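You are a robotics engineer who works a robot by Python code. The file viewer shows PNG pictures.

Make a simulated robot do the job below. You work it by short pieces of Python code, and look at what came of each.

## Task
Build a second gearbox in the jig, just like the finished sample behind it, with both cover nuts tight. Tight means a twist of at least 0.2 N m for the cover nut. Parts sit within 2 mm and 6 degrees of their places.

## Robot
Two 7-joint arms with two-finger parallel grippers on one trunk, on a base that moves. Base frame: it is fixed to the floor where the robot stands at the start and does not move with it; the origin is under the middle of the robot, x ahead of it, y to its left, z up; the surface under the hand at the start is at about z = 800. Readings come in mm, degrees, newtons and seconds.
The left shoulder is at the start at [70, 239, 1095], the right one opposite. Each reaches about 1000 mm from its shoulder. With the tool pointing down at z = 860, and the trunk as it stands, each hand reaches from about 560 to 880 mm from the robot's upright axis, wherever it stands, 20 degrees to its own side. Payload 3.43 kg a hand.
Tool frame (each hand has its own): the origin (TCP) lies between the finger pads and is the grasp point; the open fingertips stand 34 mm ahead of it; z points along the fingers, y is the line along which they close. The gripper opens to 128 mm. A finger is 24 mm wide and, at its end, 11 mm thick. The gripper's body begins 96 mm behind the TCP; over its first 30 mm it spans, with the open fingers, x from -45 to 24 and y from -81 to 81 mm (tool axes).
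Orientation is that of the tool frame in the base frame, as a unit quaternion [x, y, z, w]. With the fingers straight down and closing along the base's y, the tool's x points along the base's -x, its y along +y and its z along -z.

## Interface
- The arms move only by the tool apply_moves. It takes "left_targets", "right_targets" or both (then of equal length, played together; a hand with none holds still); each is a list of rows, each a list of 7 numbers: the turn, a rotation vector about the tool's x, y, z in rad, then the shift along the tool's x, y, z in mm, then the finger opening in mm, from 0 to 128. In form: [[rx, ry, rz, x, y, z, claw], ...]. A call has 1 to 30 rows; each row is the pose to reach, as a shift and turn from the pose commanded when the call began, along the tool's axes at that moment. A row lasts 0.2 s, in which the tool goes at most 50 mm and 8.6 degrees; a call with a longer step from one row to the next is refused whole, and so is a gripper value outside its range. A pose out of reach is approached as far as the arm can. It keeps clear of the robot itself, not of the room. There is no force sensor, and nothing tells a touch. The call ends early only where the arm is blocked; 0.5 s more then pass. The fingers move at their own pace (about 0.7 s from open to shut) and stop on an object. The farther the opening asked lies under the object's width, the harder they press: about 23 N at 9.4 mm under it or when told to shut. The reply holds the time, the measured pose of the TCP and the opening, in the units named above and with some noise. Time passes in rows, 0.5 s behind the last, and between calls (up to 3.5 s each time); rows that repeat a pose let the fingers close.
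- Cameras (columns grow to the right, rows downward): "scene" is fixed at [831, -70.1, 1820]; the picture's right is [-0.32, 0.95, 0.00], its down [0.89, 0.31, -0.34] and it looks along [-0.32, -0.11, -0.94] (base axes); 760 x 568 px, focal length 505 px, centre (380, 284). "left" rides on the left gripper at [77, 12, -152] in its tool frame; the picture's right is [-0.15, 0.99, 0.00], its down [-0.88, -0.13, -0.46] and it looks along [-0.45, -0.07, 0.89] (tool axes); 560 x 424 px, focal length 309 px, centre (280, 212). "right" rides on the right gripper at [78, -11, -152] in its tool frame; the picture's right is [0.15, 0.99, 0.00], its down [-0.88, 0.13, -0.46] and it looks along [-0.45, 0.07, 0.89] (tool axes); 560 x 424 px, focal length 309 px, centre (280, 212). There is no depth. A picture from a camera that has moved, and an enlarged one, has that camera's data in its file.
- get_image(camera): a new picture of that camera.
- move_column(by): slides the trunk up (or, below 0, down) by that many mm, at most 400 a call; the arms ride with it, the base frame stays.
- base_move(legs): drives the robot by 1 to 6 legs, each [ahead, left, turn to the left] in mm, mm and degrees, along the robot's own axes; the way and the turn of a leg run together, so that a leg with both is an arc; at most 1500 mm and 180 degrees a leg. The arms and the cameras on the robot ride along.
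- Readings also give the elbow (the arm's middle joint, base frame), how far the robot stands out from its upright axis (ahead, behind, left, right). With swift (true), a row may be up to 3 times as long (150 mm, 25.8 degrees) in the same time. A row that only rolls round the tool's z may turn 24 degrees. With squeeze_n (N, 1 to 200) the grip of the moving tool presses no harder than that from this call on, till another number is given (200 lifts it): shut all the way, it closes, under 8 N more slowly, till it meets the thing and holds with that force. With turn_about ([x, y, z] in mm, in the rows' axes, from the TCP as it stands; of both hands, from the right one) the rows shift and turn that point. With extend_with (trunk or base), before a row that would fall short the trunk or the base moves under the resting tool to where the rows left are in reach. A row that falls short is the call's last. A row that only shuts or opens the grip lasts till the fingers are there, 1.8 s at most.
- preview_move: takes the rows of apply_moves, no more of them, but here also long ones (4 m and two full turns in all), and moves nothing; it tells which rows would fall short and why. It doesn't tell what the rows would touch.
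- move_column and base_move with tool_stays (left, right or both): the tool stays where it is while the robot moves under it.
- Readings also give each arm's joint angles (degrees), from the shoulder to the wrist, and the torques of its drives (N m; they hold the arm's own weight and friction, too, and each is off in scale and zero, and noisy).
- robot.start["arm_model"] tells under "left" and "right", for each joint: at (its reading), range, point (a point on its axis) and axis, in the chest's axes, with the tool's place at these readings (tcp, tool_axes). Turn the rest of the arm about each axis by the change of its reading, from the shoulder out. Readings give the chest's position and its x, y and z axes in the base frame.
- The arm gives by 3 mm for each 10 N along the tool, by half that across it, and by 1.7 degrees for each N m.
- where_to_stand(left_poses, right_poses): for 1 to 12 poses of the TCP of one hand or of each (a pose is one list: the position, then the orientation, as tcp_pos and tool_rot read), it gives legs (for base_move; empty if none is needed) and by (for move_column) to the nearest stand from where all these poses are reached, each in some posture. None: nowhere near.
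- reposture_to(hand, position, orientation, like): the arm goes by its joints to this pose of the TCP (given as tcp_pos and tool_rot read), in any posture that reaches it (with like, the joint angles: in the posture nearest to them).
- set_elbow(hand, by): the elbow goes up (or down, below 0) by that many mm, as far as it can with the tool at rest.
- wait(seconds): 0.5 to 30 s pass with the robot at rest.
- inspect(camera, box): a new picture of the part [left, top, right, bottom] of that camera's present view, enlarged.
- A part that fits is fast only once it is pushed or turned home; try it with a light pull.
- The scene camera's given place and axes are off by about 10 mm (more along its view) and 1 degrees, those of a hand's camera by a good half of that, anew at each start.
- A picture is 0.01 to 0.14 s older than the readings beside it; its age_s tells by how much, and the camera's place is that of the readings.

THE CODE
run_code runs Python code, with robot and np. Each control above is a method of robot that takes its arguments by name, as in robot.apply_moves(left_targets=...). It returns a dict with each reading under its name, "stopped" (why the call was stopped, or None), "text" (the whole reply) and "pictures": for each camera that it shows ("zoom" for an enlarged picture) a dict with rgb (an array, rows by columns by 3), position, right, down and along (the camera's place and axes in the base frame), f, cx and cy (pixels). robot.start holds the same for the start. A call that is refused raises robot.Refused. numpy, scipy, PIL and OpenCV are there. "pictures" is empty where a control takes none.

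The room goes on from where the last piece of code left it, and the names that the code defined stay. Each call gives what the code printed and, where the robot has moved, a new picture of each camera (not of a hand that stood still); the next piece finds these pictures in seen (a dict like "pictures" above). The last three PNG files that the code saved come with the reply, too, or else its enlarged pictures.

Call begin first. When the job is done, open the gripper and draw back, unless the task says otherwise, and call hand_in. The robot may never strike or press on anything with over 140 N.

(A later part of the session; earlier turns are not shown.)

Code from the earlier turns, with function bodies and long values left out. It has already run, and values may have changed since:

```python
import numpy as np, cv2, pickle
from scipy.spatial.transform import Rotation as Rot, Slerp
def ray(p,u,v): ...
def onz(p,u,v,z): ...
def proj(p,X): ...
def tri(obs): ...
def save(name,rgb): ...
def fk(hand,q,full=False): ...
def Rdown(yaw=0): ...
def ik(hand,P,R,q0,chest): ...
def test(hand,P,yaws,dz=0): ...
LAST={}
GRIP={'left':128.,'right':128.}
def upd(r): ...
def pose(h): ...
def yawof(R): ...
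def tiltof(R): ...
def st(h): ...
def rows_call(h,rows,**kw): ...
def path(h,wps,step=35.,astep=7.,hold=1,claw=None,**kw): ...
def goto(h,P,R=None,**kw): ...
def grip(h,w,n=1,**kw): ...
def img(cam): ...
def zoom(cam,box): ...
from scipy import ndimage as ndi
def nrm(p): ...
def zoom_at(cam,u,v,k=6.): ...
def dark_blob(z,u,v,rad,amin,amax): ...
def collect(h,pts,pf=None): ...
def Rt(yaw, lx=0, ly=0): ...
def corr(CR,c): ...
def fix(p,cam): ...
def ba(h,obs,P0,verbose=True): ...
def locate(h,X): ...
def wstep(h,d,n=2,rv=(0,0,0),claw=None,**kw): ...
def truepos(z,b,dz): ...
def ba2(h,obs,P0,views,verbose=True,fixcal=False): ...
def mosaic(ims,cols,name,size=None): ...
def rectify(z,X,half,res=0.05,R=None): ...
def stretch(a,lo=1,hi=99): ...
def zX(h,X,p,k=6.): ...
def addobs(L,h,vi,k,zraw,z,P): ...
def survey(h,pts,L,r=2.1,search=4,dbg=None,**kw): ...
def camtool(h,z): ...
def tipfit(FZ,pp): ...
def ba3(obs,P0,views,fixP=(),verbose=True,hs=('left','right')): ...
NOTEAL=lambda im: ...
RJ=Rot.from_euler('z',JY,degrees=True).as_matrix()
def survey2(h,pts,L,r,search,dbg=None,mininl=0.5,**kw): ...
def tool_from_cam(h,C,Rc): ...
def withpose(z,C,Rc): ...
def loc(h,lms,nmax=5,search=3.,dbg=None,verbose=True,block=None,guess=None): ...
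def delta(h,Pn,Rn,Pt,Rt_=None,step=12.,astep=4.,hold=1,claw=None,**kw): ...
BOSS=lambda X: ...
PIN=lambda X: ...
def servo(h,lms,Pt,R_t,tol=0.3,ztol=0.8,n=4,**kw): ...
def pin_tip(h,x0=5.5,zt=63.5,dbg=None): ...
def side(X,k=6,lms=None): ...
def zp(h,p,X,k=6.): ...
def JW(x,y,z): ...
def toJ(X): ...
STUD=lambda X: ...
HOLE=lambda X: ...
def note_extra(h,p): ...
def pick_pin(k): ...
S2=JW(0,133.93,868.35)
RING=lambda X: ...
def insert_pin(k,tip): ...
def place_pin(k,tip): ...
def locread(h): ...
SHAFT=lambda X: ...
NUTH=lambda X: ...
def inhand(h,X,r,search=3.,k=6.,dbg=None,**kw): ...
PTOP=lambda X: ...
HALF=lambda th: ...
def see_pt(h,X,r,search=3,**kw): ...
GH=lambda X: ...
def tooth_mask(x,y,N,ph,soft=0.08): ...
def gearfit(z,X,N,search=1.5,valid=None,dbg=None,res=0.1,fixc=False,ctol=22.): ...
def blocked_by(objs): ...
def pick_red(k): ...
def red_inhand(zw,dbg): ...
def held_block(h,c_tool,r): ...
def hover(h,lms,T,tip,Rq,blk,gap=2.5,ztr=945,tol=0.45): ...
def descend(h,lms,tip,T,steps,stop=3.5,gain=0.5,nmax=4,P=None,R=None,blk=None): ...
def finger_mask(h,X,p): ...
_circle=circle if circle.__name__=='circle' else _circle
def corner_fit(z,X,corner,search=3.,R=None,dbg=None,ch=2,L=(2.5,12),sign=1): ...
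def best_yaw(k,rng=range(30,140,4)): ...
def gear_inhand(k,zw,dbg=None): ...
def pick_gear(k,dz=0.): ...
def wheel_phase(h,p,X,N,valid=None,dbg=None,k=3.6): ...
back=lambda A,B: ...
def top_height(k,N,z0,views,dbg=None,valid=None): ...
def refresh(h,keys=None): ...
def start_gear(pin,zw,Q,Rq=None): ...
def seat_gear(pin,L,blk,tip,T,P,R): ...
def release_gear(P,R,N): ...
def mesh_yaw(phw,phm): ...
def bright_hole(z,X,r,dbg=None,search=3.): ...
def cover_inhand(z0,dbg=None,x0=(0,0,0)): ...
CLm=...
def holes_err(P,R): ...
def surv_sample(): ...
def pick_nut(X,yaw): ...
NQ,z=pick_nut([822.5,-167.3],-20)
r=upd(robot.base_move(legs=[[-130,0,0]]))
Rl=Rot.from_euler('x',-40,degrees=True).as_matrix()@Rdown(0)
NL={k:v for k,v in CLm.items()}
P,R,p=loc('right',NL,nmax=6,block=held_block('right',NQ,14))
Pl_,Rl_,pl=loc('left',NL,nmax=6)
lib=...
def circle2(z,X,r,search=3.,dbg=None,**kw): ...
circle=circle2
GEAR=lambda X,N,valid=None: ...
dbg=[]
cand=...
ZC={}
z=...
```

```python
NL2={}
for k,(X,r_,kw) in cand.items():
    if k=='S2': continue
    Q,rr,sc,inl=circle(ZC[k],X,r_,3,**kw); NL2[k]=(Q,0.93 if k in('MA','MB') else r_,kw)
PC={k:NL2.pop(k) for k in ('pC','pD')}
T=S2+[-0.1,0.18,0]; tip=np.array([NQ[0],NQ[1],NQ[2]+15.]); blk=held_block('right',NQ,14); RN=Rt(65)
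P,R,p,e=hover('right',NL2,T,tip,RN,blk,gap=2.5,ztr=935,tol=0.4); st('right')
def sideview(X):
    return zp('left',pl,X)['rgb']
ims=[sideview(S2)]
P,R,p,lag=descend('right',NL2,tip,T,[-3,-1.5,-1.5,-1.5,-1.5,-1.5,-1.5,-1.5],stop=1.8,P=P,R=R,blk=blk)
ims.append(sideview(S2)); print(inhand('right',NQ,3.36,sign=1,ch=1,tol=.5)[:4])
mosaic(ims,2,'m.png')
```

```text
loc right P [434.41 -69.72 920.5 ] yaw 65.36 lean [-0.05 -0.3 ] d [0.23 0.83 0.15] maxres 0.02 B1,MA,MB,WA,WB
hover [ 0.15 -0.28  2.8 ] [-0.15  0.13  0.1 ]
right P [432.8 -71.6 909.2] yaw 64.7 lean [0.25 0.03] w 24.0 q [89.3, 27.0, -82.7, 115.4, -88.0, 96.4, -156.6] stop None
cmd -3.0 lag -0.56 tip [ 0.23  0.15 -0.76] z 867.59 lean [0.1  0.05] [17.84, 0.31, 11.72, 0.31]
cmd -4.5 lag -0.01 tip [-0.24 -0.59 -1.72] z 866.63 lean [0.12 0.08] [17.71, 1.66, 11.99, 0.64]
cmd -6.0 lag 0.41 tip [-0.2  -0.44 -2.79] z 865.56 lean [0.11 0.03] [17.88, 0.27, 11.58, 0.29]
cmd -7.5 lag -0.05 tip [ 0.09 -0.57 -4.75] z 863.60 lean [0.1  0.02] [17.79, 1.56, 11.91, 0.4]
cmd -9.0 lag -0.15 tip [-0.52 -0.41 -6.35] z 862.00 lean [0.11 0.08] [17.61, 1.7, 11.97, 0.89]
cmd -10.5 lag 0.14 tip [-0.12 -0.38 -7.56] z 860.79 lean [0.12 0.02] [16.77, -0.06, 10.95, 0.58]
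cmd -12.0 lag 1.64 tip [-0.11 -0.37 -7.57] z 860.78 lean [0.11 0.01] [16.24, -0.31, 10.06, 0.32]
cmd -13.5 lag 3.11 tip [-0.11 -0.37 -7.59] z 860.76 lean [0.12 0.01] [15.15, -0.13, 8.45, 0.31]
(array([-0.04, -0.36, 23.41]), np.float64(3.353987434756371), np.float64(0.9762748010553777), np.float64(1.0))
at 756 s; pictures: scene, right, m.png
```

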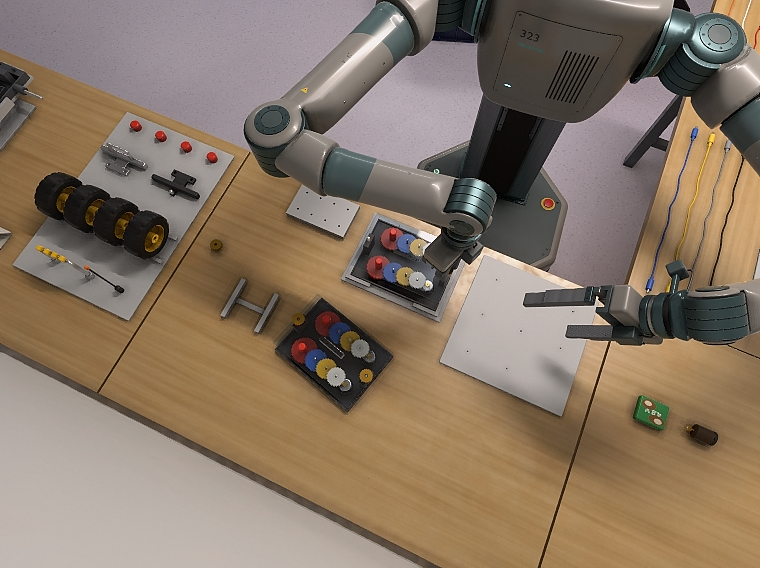

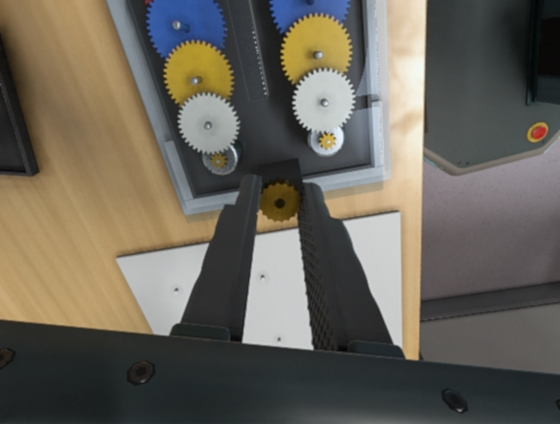

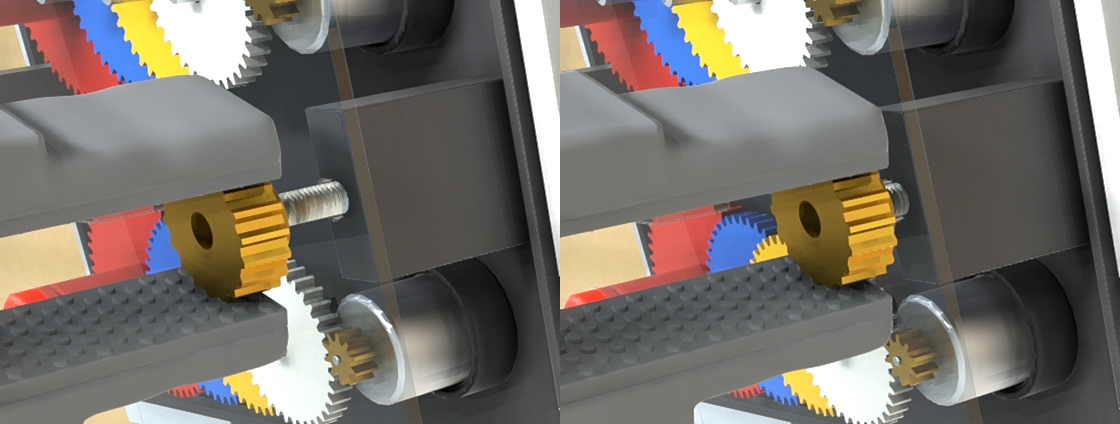

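```python
lib=r'''
def tq7(n=4):
    v=[LAST['right_joint torques'][6]]
    for i in range(n-1): v.append(upd(robot.wait(seconds=0.5))['right_joint torques'][6])
    return np.mean(v)
def spin(deg,dz=0.,lat=(0,0),rate=8.,hold=0):
    """clockwise (seen from above) by deg; dz down is negative; lat in base x,y"""
    h='right'; P,R=pose(h); n=max(1,int(np.ceil(abs(deg)/rate))); s=R.T@np.array([lat[0],lat[1],0.]); s[2]=-dz
    rows=[[0,0,np.radians(deg)*min(i+1,n)/n]+list(s*min(i+1,n)/n)+[GRIP[h]] for i in range(n+hold)]
    return rows_call(h,rows)
def nut_state(lms,T,tip,blk,tag=''):
    import io,contextlib
    buf=io.StringIO()
    with contextlib.redirect_stdout(buf): P,R,p=loc('right',lms,nmax=4,block=blk,verbose=False)
    ok=not buf.getvalue(); e=P+R@tip-T; tq=LAST['right_joint torques']
    print(tag,'yaw %.1f q7 %.1f'%(yawof(R),LAST['right_joint angles'][6]),'e',e[:2],'z %.2f'%(T[2]+e[2]),'' if ok else 'weak','tq1 %.1f tq3 %.1f tq7 %.2f'%(tq[0],tq[2],tq[6]),'w',LAST['right_gripper_width'])
    return P,R,p,e,ok
'''
open('/workdir/lib25.py','w').write(lib); exec(lib)
spin(0,1.0)
P,R,p,e,ok=nut_state(NL2,T,tip,blk,'start'); print(tq7())
ims=[]
for i in range(3):
    spin(40); P,R,p,e,ok=nut_state(NL2,T,tip,blk,str(40*(i+1)))
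    ims.append(sideview(S2))
q=inhand('right',NQ,3.36,sign=1,ch=1,tol=.5); print(q[:4]); ims.append(q[4]['rgb'])
mosaic(ims,2,'m.png')
```

```text
start yaw 64.9 q7 -156.6 e [-0.11 -0.37] z 860.76  tq1 15.5 tq3 8.9 tq7 0.06 w 24.0
0.06
40 yaw 25.4 q7 -117.1 e [-0.22 -0.26] z 860.43  tq1 15.7 tq3 9.7 tq7 0.13 w 24.0
80 yaw -14.7 q7 -77.1 e [-0.3  -0.16] z 860.32  tq1 16.4 tq3 10.8 tq7 0.13 w 24.0
120 yaw -54.8 q7 -36.8 e [-0.25 -0.07] z 860.17  tq1 16.3 tq3 10.3 tq7 0.10 w 24.0
(array([-0.07, -0.34, 23.41]), np.float64(3.3582798683822452), np.float64(0.9711047052347443), np.float64(1.0))
at 762 s; pictures: scene, right, m.png
```

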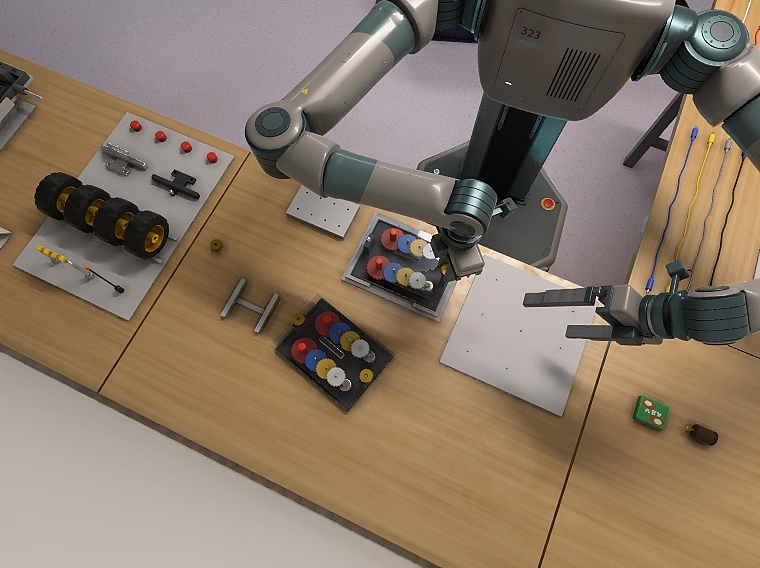

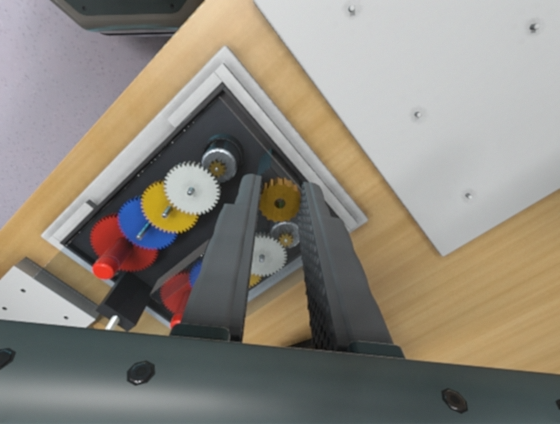

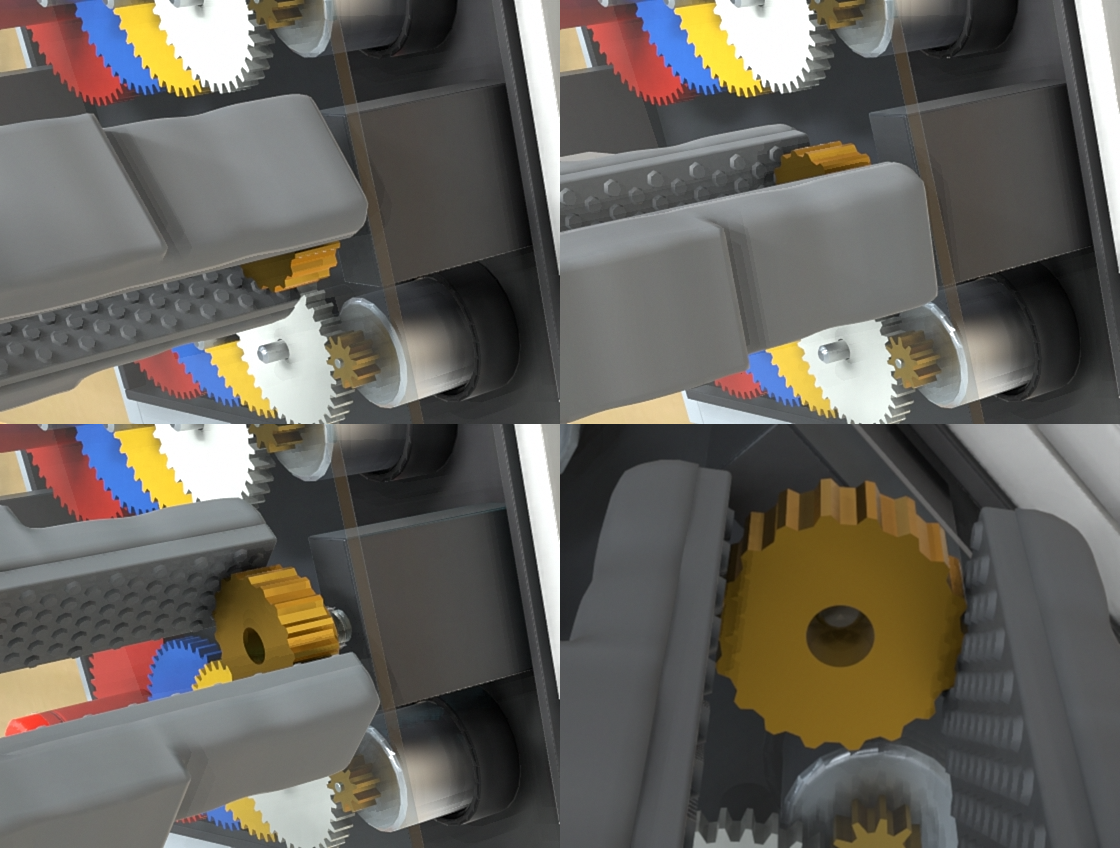

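```python
for i in range(5):
    spin(39,-0.11); P,R,p,e,ok=nut_state(NL2,T,tip,blk,str(120+39*(i+1)))
    if LAST['right_joint torques'][6]>0.3: break
q=inhand('right',NQ,3.36,sign=1,ch=1,tol=.5); print(q[:4])
mosaic([sideview(S2),q[4]['rgb']],2,'m.png')
```

```text
159 yaw -93.8 q7 1.9 e [ 0.49 -0.07] z 859.59 weak tq1 16.1 tq3 10.1 tq7 0.11 w 24.0
198 yaw -132.6 q7 40.8 e [-0.04 -0.11] z 859.57  tq1 15.8 tq3 10.1 tq7 0.13 w 24.0
237 yaw -171.6 q7 79.9 e [-0.02 -0.11] z 859.40  tq1 16.0 tq3 9.8 tq7 0.13 w 24.0
276 yaw 149.3 q7 119.1 e [ 0.12 -0.17] z 859.43  tq1 15.9 tq3 10.3 tq7 0.13 w 24.0
315 yaw 110.2 q7 158.1 e [ 0.06 -0.23] z 859.52  tq1 16.6 tq3 10.2 tq7 0.13 w 24.0
(array([-0.1 , -0.32, 23.41]), np.float64(3.3419300684229287), np.float64(0.7612644714629542), np.float64(0.8666666666666667))
at 770 s; pictures: scene, right, m.png
```

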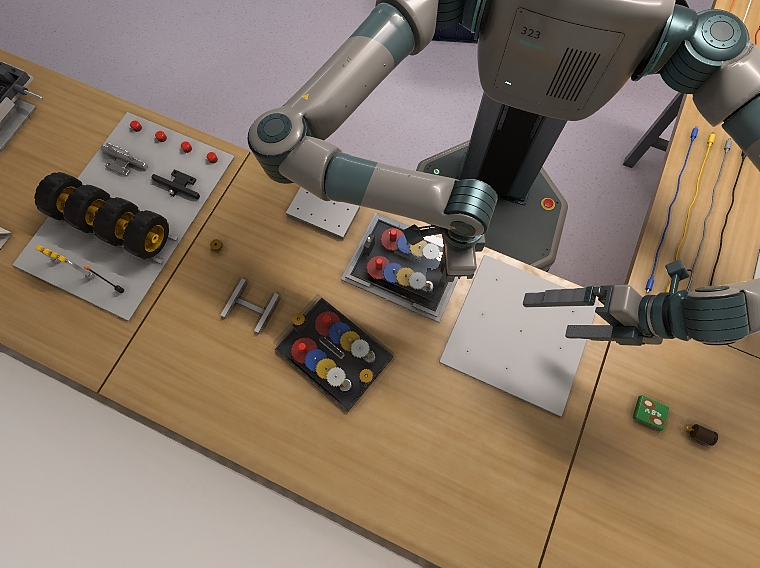

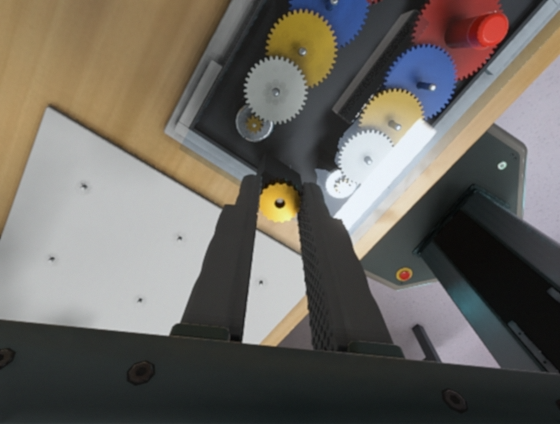

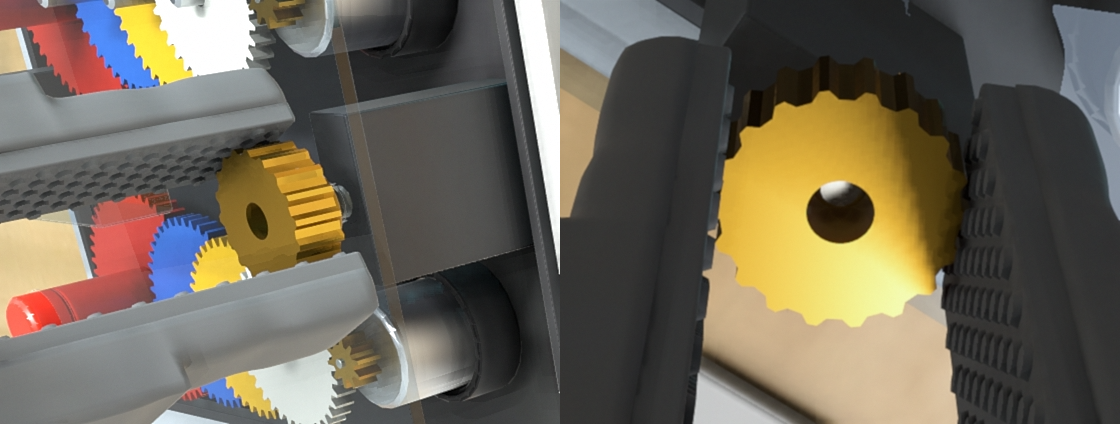

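```python
lib=r'''
def regrip(lms,T,ztop,blk,back,up=0.):
    h='right'
    if up: spin(0,up)
    grip(h,37,1); spin(-back,rate=20,hold=1)
    for i in range(4):
        P,R,p=loc(h,lms,nmax=4,block=blk,verbose=False); e=P+R@np.array([0,-0.3,23.2])-[T[0],T[1],ztop]
        if np.linalg.norm(e[:2])<0.45 and abs(e[2])<0.9 and np.linalg.norm(tiltof(R))<0.5 or i==3: break
        Rn=Rt(yawof(R)) if np.linalg.norm(tiltof(R))>0.35 else None
        delta(h,P,R,P-e*0.8,Rn)
    Q,rr,sc,inl,z=inhand(h,[0,0,P[2]-ztop],3.36,sign=1,ch=1,tol=.5); print('before grip: err',e,'nut in tool',Q,'%.2f %.2f'%(rr,inl),'lean',tiltof(R))
    grip(h,0,1); P,R,p=loc(h,lms,nmax=4,block=blk,verbose=False)
    return np.array([0,-0.3,P[2]-ztop+15])
def stroke(lms,T,tip,blk,step=39,feed=1.15/360,qmax=162,lim=0.24,zmin=None):
    tot=0
    while LAST['right_joint angles'][6]+step<qmax+2:
        spin(step,-feed*step); tot+=step; P,R,p,e,ok=nut_state(lms,T,tip,blk,str(tot))
        if LAST['right_joint torques'][6]>lim: print('torque up'); break
        if zmin and ok and T[2]+e[2]<zmin: print('near seat'); break
    return tot,P,R,e
'''
open('/workdir/lib26.py','w').write(lib); exec(lib)
tip=regrip(NL2,T,874.5,blk,315,up=1.7)
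nut_state(NL2,T,tip,blk,'start'); ims=[sideview(S2)]
tot,P,R,e=stroke(NL2,T,tip,blk); ims.append(sideview(S2))
mosaic(ims,2,'m.png')
```

```text
before grip: err [ 0.23 -0.63  0.27] nut in tool [-0.26  0.18 23.47] 3.36 1.00 lean [-0.12  0.17]
start yaw 65.1 q7 -157.0 e [-0.03 -0.42] z 859.49  tq1 18.2 tq3 12.4 tq7 0.05 w 23.8
39 yaw 25.9 q7 -117.8 e [-0.14 -0.33] z 859.35  tq1 18.1 tq3 12.3 tq7 0.15 w 23.8
78 yaw -13.3 q7 -78.5 e [-0.2  -0.19] z 859.34  tq1 17.1 tq3 11.3 tq7 0.11 w 23.8
117 yaw -52.1 q7 -39.8 e [-0.09 -0.16] z 858.86  tq1 18.3 tq3 13.1 tq7 0.13 w 23.8
156 yaw -91.0 q7 -1.0 e [0.39 0.11] z 858.94 weak tq1 17.9 tq3 12.5 tq7 0.16 w 23.8
195 yaw -130.0 q7 38.4 e [ 0.01 -0.44] z 858.43  tq1 16.7 tq3 10.7 tq7 0.12 w 23.8
234 yaw -168.7 q7 76.9 e [ 0.13 -0.27] z 858.62  tq1 17.8 tq3 12.2 tq7 0.13 w 23.8
273 yaw 152.1 q7 115.9 e [ 0.07 -0.5 ] z 858.37  tq1 17.3 tq3 11.0 tq7 0.16 w 23.8
312 yaw 113.3 q7 155.0 e [-0.05 -0.52] z 858.22  tq1 17.0 tq3 11.4 tq7 0.16 w 23.8
at 789 s; pictures: scene, m.png
```

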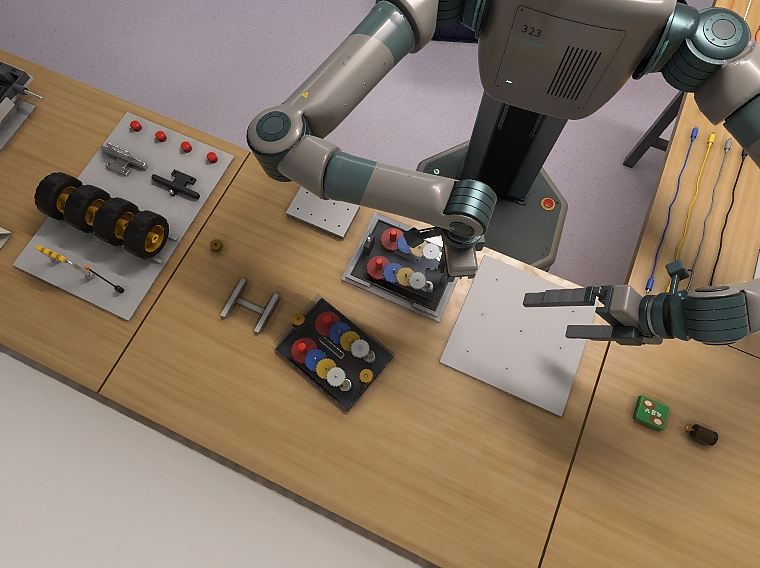

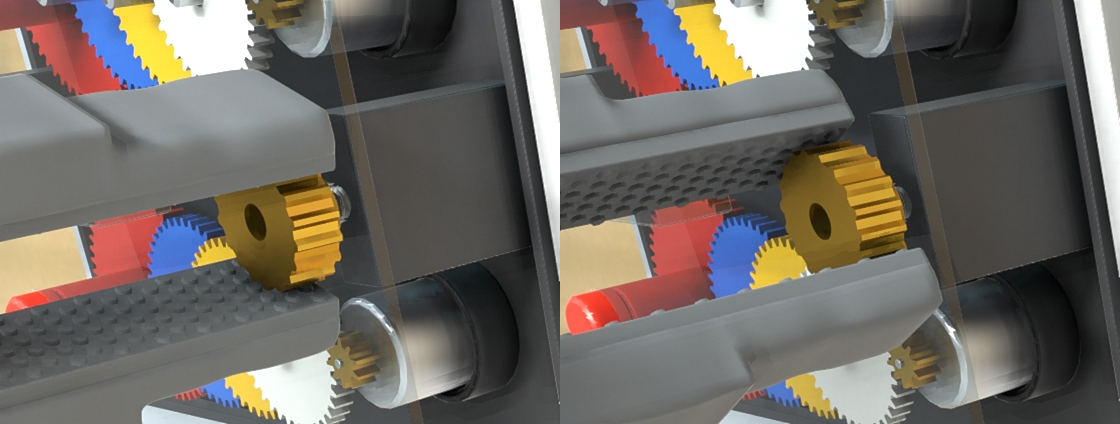

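```python
tip=regrip(NL2,T,873.25,blk,312)
nut_state(NL2,T,tip,blk,'start')
tot,P,R,e=stroke(NL2,T,tip,blk,step=26,feed=1.3/360)
q=inhand('right',tip-[0,0,15],3.36,sign=1,ch=1,tol=.5); print(q[:4])
mosaic([sideview(S2),q[4]['rgb']],2,'m.png')
```

```text
before grip: err [0.23 0.07 0.47] nut in tool [ 0.22 -0.26 23.67] 3.37 1.00 lean [ 0.1  -0.09]
start yaw 64.9 q7 -156.6 e [0.28 0.21] z 858.25  tq1 17.7 tq3 11.5 tq7 0.06 w 23.6
26 yaw 39.3 q7 -131.3 e [0.47 0.11] z 858.08  tq1 17.9 tq3 12.4 tq7 0.11 w 23.6
52 yaw 13.1 q7 -105.0 e [ 0.57 -0.19] z 857.77  tq1 16.6 tq3 10.8 tq7 0.15 w 23.6
78 yaw -12.9 q7 -79.1 e [ 0.55 -0.39] z 857.88  tq1 17.8 tq3 12.6 tq7 0.15 w 23.6
104 yaw -38.8 q7 -53.0 e [ 0.44 -0.6 ] z 857.75  tq1 17.4 tq3 12.2 tq7 0.12 w 23.6
130 yaw -64.8 q7 -27.0 e [ 0.21 -0.91] z 857.37  tq1 17.4 tq3 10.8 tq7 0.15 w 23.6
156 yaw -91.0 q7 -0.9 e [ 0.21 -0.94] z 857.42 weak tq1 17.1 tq3 11.3 tq7 0.12 w 23.6
182 yaw -117.0 q7 25.2 e [ 0.12 -1.14] z 857.22 weak tq1 18.2 tq3 12.6 tq7 0.16 w 23.7
208 yaw -142.9 q7 51.1 e [-0.44 -0.7 ] z 857.33  tq1 17.2 tq3 11.3 tq7 0.15 w 23.7
234 yaw -168.8 q7 77.2 e [-0.59 -0.43] z 857.42  tq1 16.9 tq3 11.1 tq7 0.13 w 23.7
260 yaw 165.1 q7 103.3 e [-0.66 -0.29] z 857.05  tq1 17.4 tq3 11.2 tq7 0.12 w 23.7
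286 yaw 139.4 q7 128.9 e [-0.52 -0.06] z 856.80  tq1 17.2 tq3 10.9 tq7 0.13 w 23.7
312 yaw 113.3 q7 154.9 e [-0.28  0.15] z 857.09  tq1 17.9 tq3 12.4 tq7 0.16 w 23.7
(array([ 0.29, -0.27, 23.27]), np.float64(3.3468111155436984), np.float64(0.6388251790227798), np.float64(0.8083333333333333))
at 810 s; pictures: scene, m.png
```

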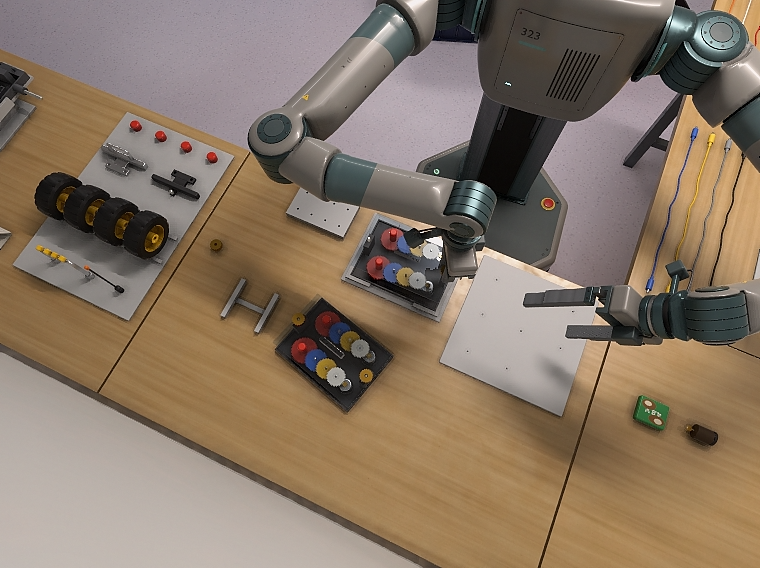

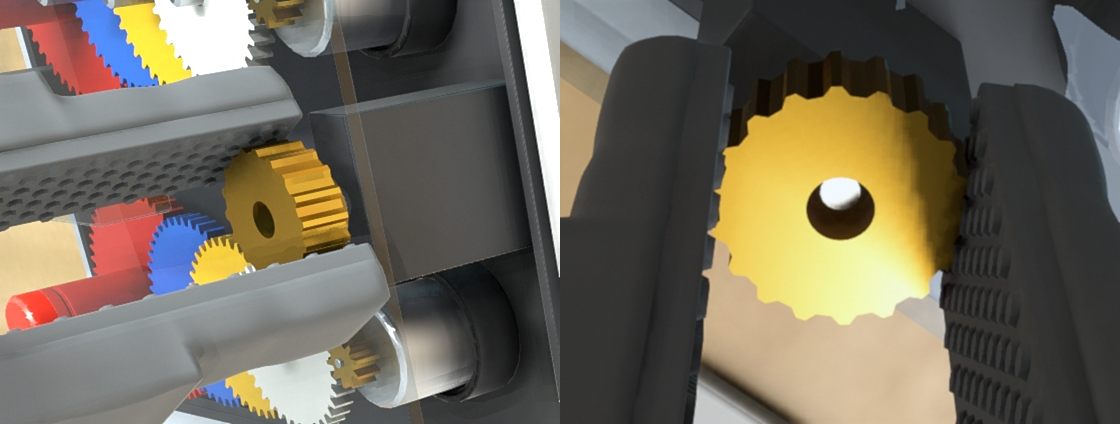

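```python
tip=regrip(NL2,T,871.95,blk,312)
nut_state(NL2,T,tip,blk,'start')
tot,P,R,e=stroke(NL2,T,tip,blk,step=12,feed=1.3/360,lim=0.22)
q=inhand('right',tip-[0,0,15],3.36,sign=1,ch=1,tol=.5); print(q[:4], tq7())
mosaic([sideview(S2),q[4]['rgb']],2,'m.png')
```

```text
before grip: err [ 0.52 -0.07  0.1 ] nut in tool [ 0.06  0.17 23.3 ] 3.38 1.00 lean [ 0.1  -0.06]
start yaw 64.8 q7 -156.7 e [0.13 0.1 ] z 856.95  tq1 18.3 tq3 12.7 tq7 0.10 w 23.7
12 yaw 53.2 q7 -145.0 e [0.25 0.06] z 856.96  tq1 17.9 tq3 12.5 tq7 0.15 w 23.7
24 yaw 41.0 q7 -132.8 e [0.29 0.01] z 856.91  tq1 17.6 tq3 12.2 tq7 0.14 w 23.7
36 yaw 28.9 q7 -120.7 e [ 0.36 -0.07] z 856.77  tq1 17.9 tq3 12.4 tq7 0.11 w 23.6
48 yaw 17.2 q7 -109.0 e [ 0.41 -0.24] z 856.47  tq1 17.8 tq3 12.6 tq7 0.14 w 23.6
60 yaw 5.0 q7 -96.8 e [ 0.32 -0.18] z 856.83  tq1 18.0 tq3 12.8 tq7 0.13 w 23.6
72 yaw -7.1 q7 -84.8 e [ 0.36 -0.28] z 856.73  tq1 18.1 tq3 13.0 tq7 0.15 w 23.6
84 yaw -19.0 q7 -72.8 e [ 0.33 -0.35] z 856.78  tq1 17.8 tq3 12.4 tq7 0.13 w 23.6
96 yaw -31.2 q7 -60.7 e [ 0.33 -0.42] z 856.75  tq1 17.8 tq3 13.0 tq7 0.02 w 23.6
108 yaw -42.8 q7 -49.0 e [ 0.29 -0.54] z 856.46  tq1 18.1 tq3 12.7 tq7 0.15 w 23.6
120 yaw -54.9 q7 -36.9 e [ 0.2  -0.62] z 856.33  tq1 18.8 tq3 13.9 tq7 0.15 w 23.6
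132 yaw -67.0 q7 -24.8 e [ 0.11 -0.72] z 856.40  tq1 19.3 tq3 13.9 tq7 0.16 w 23.6
144 yaw -78.9 q7 -13.1 e [-0.02 -0.46] z 856.58  tq1 18.9 tq3 14.1 tq7 0.14 w 23.6
156 yaw -91.1 q7 -1.0 e [ 0.23 -0.32] z 856.46 weak tq1 18.0 tq3 12.9 tq7 0.16 w 23.6
168 yaw -103.4 q7 11.2 e [-0.19  0.34] z 856.27 weak tq1 18.4 tq3 12.4 tq7 0.16 w 23.6
180 yaw -115.0 q7 22.9 e [ 0.37 -0.5 ] z 856.84 weak tq1 17.8 tq3 12.6 tq7 0.14 w 23.6
192 yaw -126.9 q7 35.0 e [-0.34 -0.88] z 855.90  tq1 17.9 tq3 12.7 tq7 0.14 w 23.6
204 yaw -139.1 q7 47.1 e [-0.33 -0.63] z 856.05  tq1 18.5 tq3 12.8 tq7 0.13 w 23.6
216 yaw -150.8 q7 59.0 e [-0.42 -0.51] z 856.27  tq1 19.9 tq3 14.6 tq7 0.14 w 23.6
228 yaw -163.0 q7 71.2 e [-0.37 -0.39] z 856.50  tq1 19.0 tq3 14.5 tq7 0.16 w 23.6
240 yaw -175.2 q7 83.6 e [-0.5  -0.39] z 856.25  tq1 19.4 tq3 13.9 tq7 0.14 w 23.6
252 yaw 172.9 q7 95.5 e [-0.45 -0.27] z 856.26  tq1 19.1 tq3 13.7 tq7 0.15 w 23.6
264 yaw 160.9 q7 107.4 e [-0.32 -0.22] z 856.49  tq1 18.8 tq3 14.4 tq7 0.15 w 23.6
276 yaw 149.0 q7 119.2 e [-0.38 -0.12] z 856.58  tq1 18.7 tq3 14.2 tq7 0.14 w 23.6
288 yaw 137.0 q7 131.2 e [-0.28 -0.11] z 856.44  tq1 19.5 tq3 15.3 tq7 0.13 w 23.6
300 yaw 124.9 q7 143.2 e [-0.22 -0.02] z 856.61  tq1 18.6 tq3 14.3 tq7 0.14 w 23.6
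312 yaw 113.0 q7 155.2 e [-0.22 -0.01] z 856.47  tq1 18.8 tq3 14.4 tq7 0.15 w 23.6
(array([ 0.19, -0.26, 23.38]), np.float64(3.3525128925990386), np.float64(0.7423477148567085), np.float64(0.8416666666666667)) 0.1325
at 842 s; pictures: scene, m.png
```

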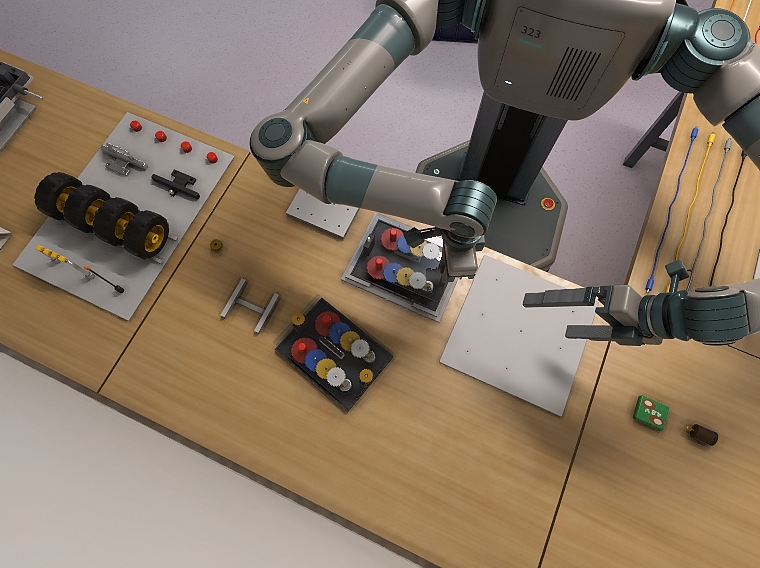

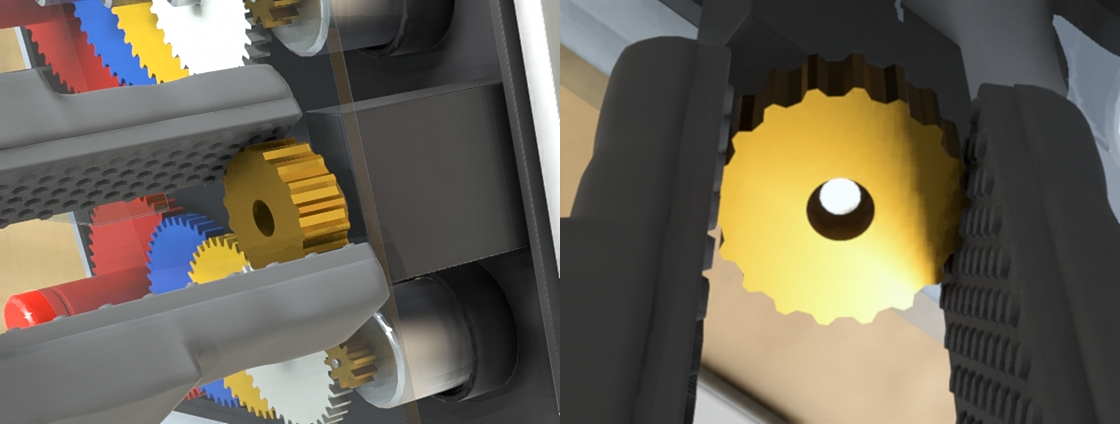

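```python
ims=[]
for i in range(2):
    spin(0,-1.0,hold=1); nut_state(NL2,T,tip,blk,'down'); ims.append(sideview(S2))
grip('right',37,1)
def nut_top(X0,lms,views,blk=None):
    o=[]
    for back in views:
        if back: spin(-back,rate=20,hold=1)
        P,R,p=loc('right',lms,nmax=5,block=blk); z=zp('right',p,X0); Q,rr,sc,inl=circle(z,X0,3.36,2.5,sign=1,ch=1,tol=.5); print(Q-X0,rr,inl); o.append((z,*proj(z,Q)))
    X_,e=tri(o); print('nut top',X_,X_-X0,np.round(e,2)); return X_
XT=nut_top(T*[1,1,0]+[0,0,871.3],NL2,[0,100,120,92],blk)
mosaic(ims,2,'m.png')
```

```text
down yaw 112.9 q7 155.2 e [-0.22  0.01] z 856.38  tq1 18.6 tq3 13.2 tq7 0.00 w 23.6
down yaw 113.0 q7 155.1 e [-0.26  0.09] z 856.32  tq1 17.5 tq3 11.9 tq7 0.04 w 23.6
  loc right P [433.02 -70.61 893.58] yaw 113.03 lean [0.1  0.05] d [-0.73  0.83 -0.38] maxres 0.15 A1,MB,MA!,WA!,WB
[-0.12 -0.11  0.  ] 3.3429694609898832 0.8583333333333334
  loc right P [434.01 -71.39 893.24] yaw -146.84 lean [-0.03  0.08] d [-1.36 -1.03 -0.28] maxres 0.05 B1!,MA,WB,WA,MB
[-0.16 -0.4   0.  ] 3.3527224045391977 0.8333333333333334
  loc right P [433.6  -70.17 893.82] yaw -26.75 lean [-0.08  0.18] d [ 0.51 -0.39 -0.62] maxres 0.12 A1,MB,B1,MA,WA
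[ 0.21 -0.31  0.  ] 3.3735959997045546 1.0
  loc right P [433.38 -70.68 894.3 ] yaw 64.89 lean [-0.07  0.03] d [ 0.4  -0.29 -0.21] maxres 0.08 B1,MA,MB,WA,WB
[ 0.09 -0.02  0.  ] 3.376485639134156 1.0
nut top [433.56 -71.54 871.76] [ 0.01 -0.25  0.46] [0.03 0.01 0.01 0.03]
at 850 s; pictures: scene, right, m.png
```

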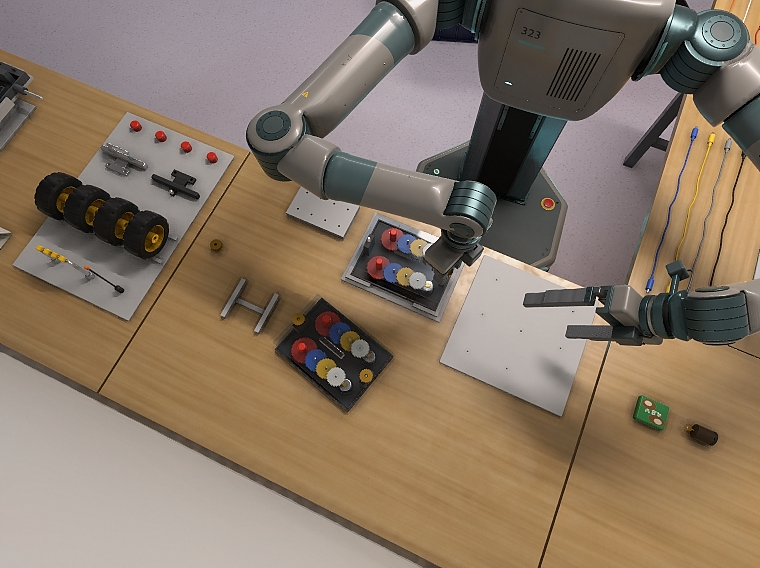

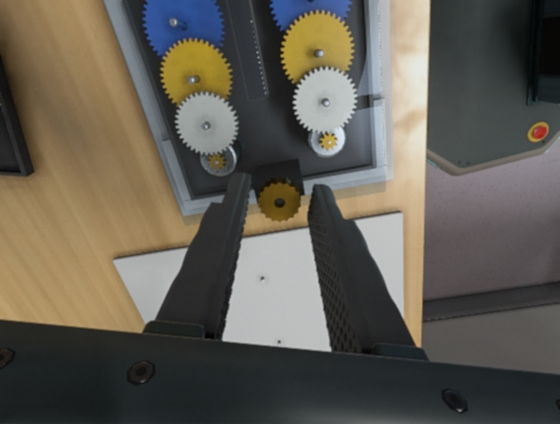

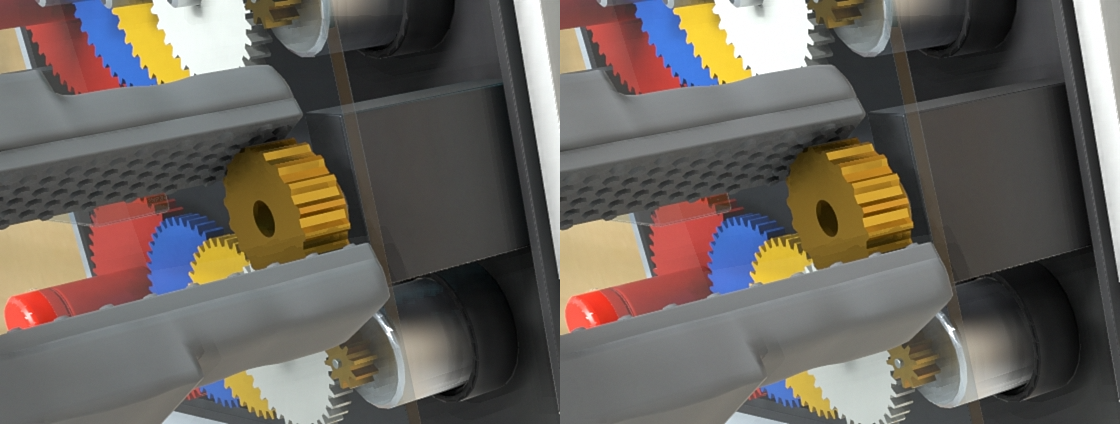

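```python
T=np.array([XT[0],XT[1],T[2]])
tip=regrip(NL2,T,871.75,blk,0)
spin(0,-1.0,hold=1); nut_state(NL2,T,tip,blk,'start')
tot,P,R,e=stroke(NL2,T,tip,blk,step=12,feed=1.2/360,lim=0.22)
q=inhand('right',tip-[0,0,15],3.36,sign=1,ch=1,tol=.5); print(q[:4], tq7())
mosaic([sideview(S2),q[4]['rgb']],2,'m.png')
```

```text
before grip: err [-0.5  -0.24  0.59] nut in tool [-0.48 -0.65 23.79] 3.37 1.00 lean [-0.03  0.05]
start yaw 64.8 q7 -156.6 e [-0.17 -0.3 ] z 856.72  tq1 17.1 tq3 11.1 tq7 0.04 w 23.6
12 yaw 52.9 q7 -144.8 e [-0.23 -0.25] z 856.63  tq1 16.2 tq3 10.4 tq7 0.14 w 23.6
24 yaw 41.1 q7 -133.1 e [-0.28 -0.21] z 856.65  tq1 17.0 tq3 9.6 tq7 0.13 w 23.6
36 yaw 29.2 q7 -121.1 e [-0.25 -0.09] z 856.41  tq1 16.6 tq3 10.2 tq7 0.16 w 23.6
48 yaw 17.4 q7 -109.4 e [-0.29 -0.1 ] z 856.25  tq1 16.9 tq3 10.6 tq7 0.13 w 23.6
60 yaw 5.1 q7 -97.1 e [-0.31 -0.04] z 856.34  tq1 16.9 tq3 10.4 tq7 0.11 w 23.6
72 yaw -6.7 q7 -85.2 e [-0.37  0.06] z 856.52  tq1 16.4 tq3 10.5 tq7 0.11 w 23.6
84 yaw -18.7 q7 -73.2 e [-0.33  0.1 ] z 856.31  tq1 16.2 tq3 10.5 tq7 0.11 w 23.6
96 yaw -31.0 q7 -60.8 e [-0.27  0.16] z 856.30  tq1 16.9 tq3 11.3 tq7 0.10 w 23.6
108 yaw -42.9 q7 -49.1 e [-0.25  0.18] z 856.11  tq1 16.3 tq3 9.8 tq7 0.13 w 23.6
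120 yaw -54.8 q7 -37.2 e [-0.17  0.2 ] z 856.08  tq1 16.4 tq3 9.8 tq7 0.18 w 23.6
132 yaw -66.8 q7 -25.2 e [-0.13  0.14] z 855.98  tq1 16.5 tq3 10.1 tq7 0.13 w 23.6
144 yaw -78.6 q7 -13.3 e [-0.17  0.33] z 855.95  tq1 16.9 tq3 10.2 tq7 0.15 w 23.6
156 yaw -90.9 q7 -1.2 e [0.51 0.26] z 855.72 weak tq1 16.1 tq3 9.7 tq7 0.13 w 23.6
168 yaw -103.0 q7 11.0 e [0.44 0.4 ] z 855.59 weak tq1 16.7 tq3 10.6 tq7 0.18 w 23.6
180 yaw -114.7 q7 22.7 e [0.15 1.07] z 855.64 weak tq1 15.9 tq3 9.9 tq7 0.21 w 23.6
192 yaw -126.7 q7 34.8 e [0.13 0.08] z 855.85  tq1 16.1 tq3 9.7 tq7 0.20 w 23.6
204 yaw -138.3 q7 46.3 e [0.05 0.03] z 855.77  tq1 16.3 tq3 9.8 tq7 0.23 w 23.6
torque up
(array([-0.34, -0.31, 23.73]), np.float64(3.3680212447607842), np.float64(0.8943972031841061), np.float64(0.9416666666666667)) 0.18500000000000003
at 871 s; pictures: scene, right, m.png
```

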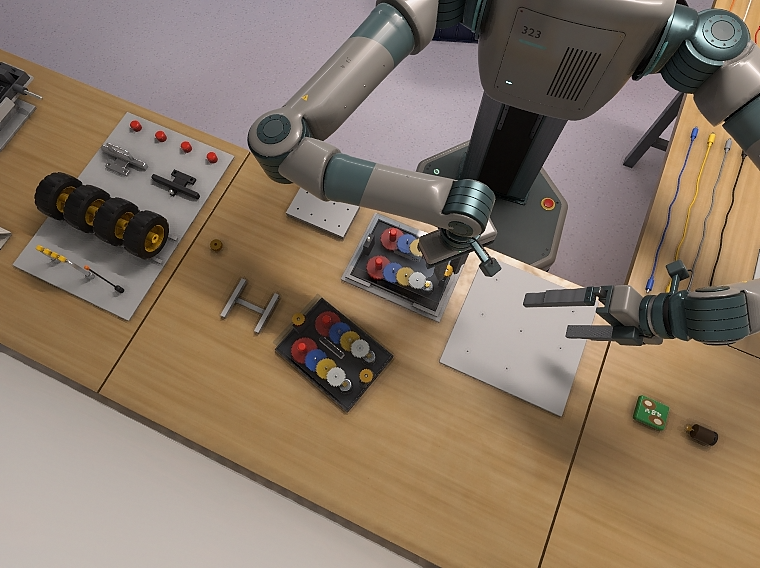

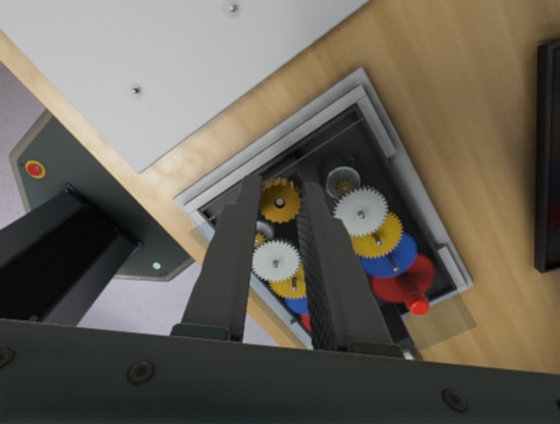

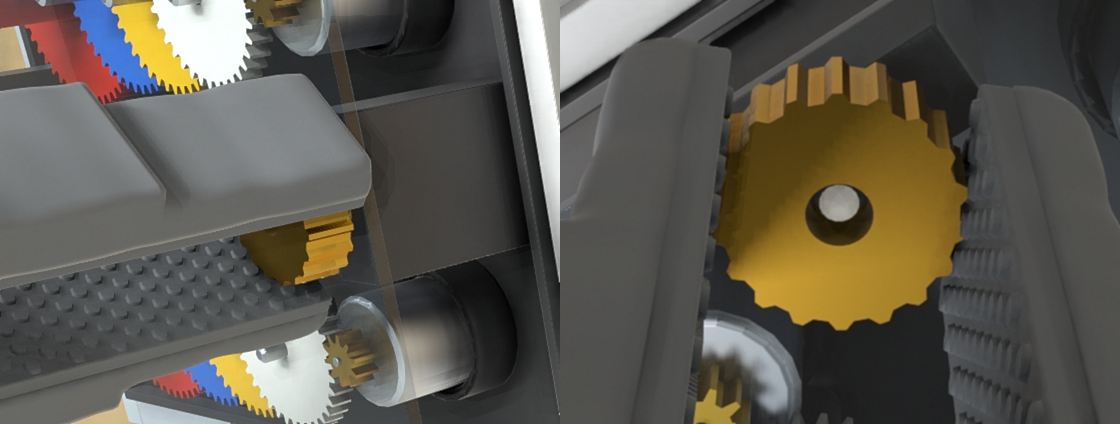

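```python
lib=r'''
def knurl(zn,dbg=None):
    Q,rr,sc,inl,z=inhand('right',[0,-0.3,zn],3.36,sign=1,ch=1,tol=.5)
    an=np.radians(np.arange(126,234,0.5)); v=0
    for r_ in (12.3,12.5,12.7):
        uv=proj(z,Q+r_*np.c_[np.cos(an),np.sin(an),0*an])-0.5; im=z['rgb'].astype(float); g=np.clip((im[...,0]-im[...,2])/(im[...,0]+10),0,1)
        v=v+ndi.map_coordinates(g,[uv[:,1],uv[:,0]],order=1)
    c=np.mean((v-v.mean())*np.exp(1j*20*an))
    if dbg is not None: dbg.append(z['rgb'])
    return np.degrees(np.angle(c))/20,abs(c)
'''
open('/workdir/lib27.py','w').write(lib); exec(lib)
zn=tip[2]-15; print('knurl',knurl(zn)); dbg=[]
for i in range(14):
    spin(6,-0.02); t0=LAST['right_joint torques'][6]; t=tq7(3)
    print(6*(i+1),'q7',LAST['right_joint angles'][6],'tq %.2f avg %.2f'%(t0,t),'knurl %.1f %.2f'%knurl(zn,dbg))
    if t>0.46: break
nut_state(NL2,T,tip,blk,'end')
mosaic([dbg[0],dbg[-1]],2,'m.png')
```

```text
knurl (np.float64(-8.5289643817617), np.float64(0.2983431433157379))
6 q7 53.0 tq 0.24 avg 0.21 knurl -8.7 0.30
12 q7 59.0 tq 0.26 avg 0.20 knurl 8.9 0.30
18 q7 64.8 tq 0.26 avg 0.21 knurl 6.8 0.25
24 q7 70.8 tq 0.27 avg 0.22 knurl 4.7 0.21
30 q7 76.6 tq 0.28 avg 0.20 knurl 2.1 0.08
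36 q7 82.9 tq 0.30 avg 0.22 knurl 5.1 0.04
42 q7 88.9 tq 0.31 avg 0.23 knurl 4.5 0.07
48 q7 94.7 tq 0.31 avg 0.22 knurl 3.6 0.04
54 q7 101.1 tq 0.27 avg 0.21 knurl 2.7 0.02
60 q7 106.8 tq 0.23 avg 0.19 knurl -4.8 0.02
66 q7 112.7 tq 0.27 avg 0.19 knurl -7.8 0.01
72 q7 118.7 tq 0.23 avg 0.18 knurl 5.1 0.02
78 q7 125.0 tq 0.19 avg 0.12 knurl -2.5 0.04
84 q7 130.9 tq 0.22 avg 0.18 knurl -6.9 0.05
end yaw 137.2 q7 130.9 e [ 0.34 -0.24] z 855.11  tq1 17.3 tq3 11.0 tq7 0.15 w 24.1
at 895 s; pictures: scene, right, m.png
```

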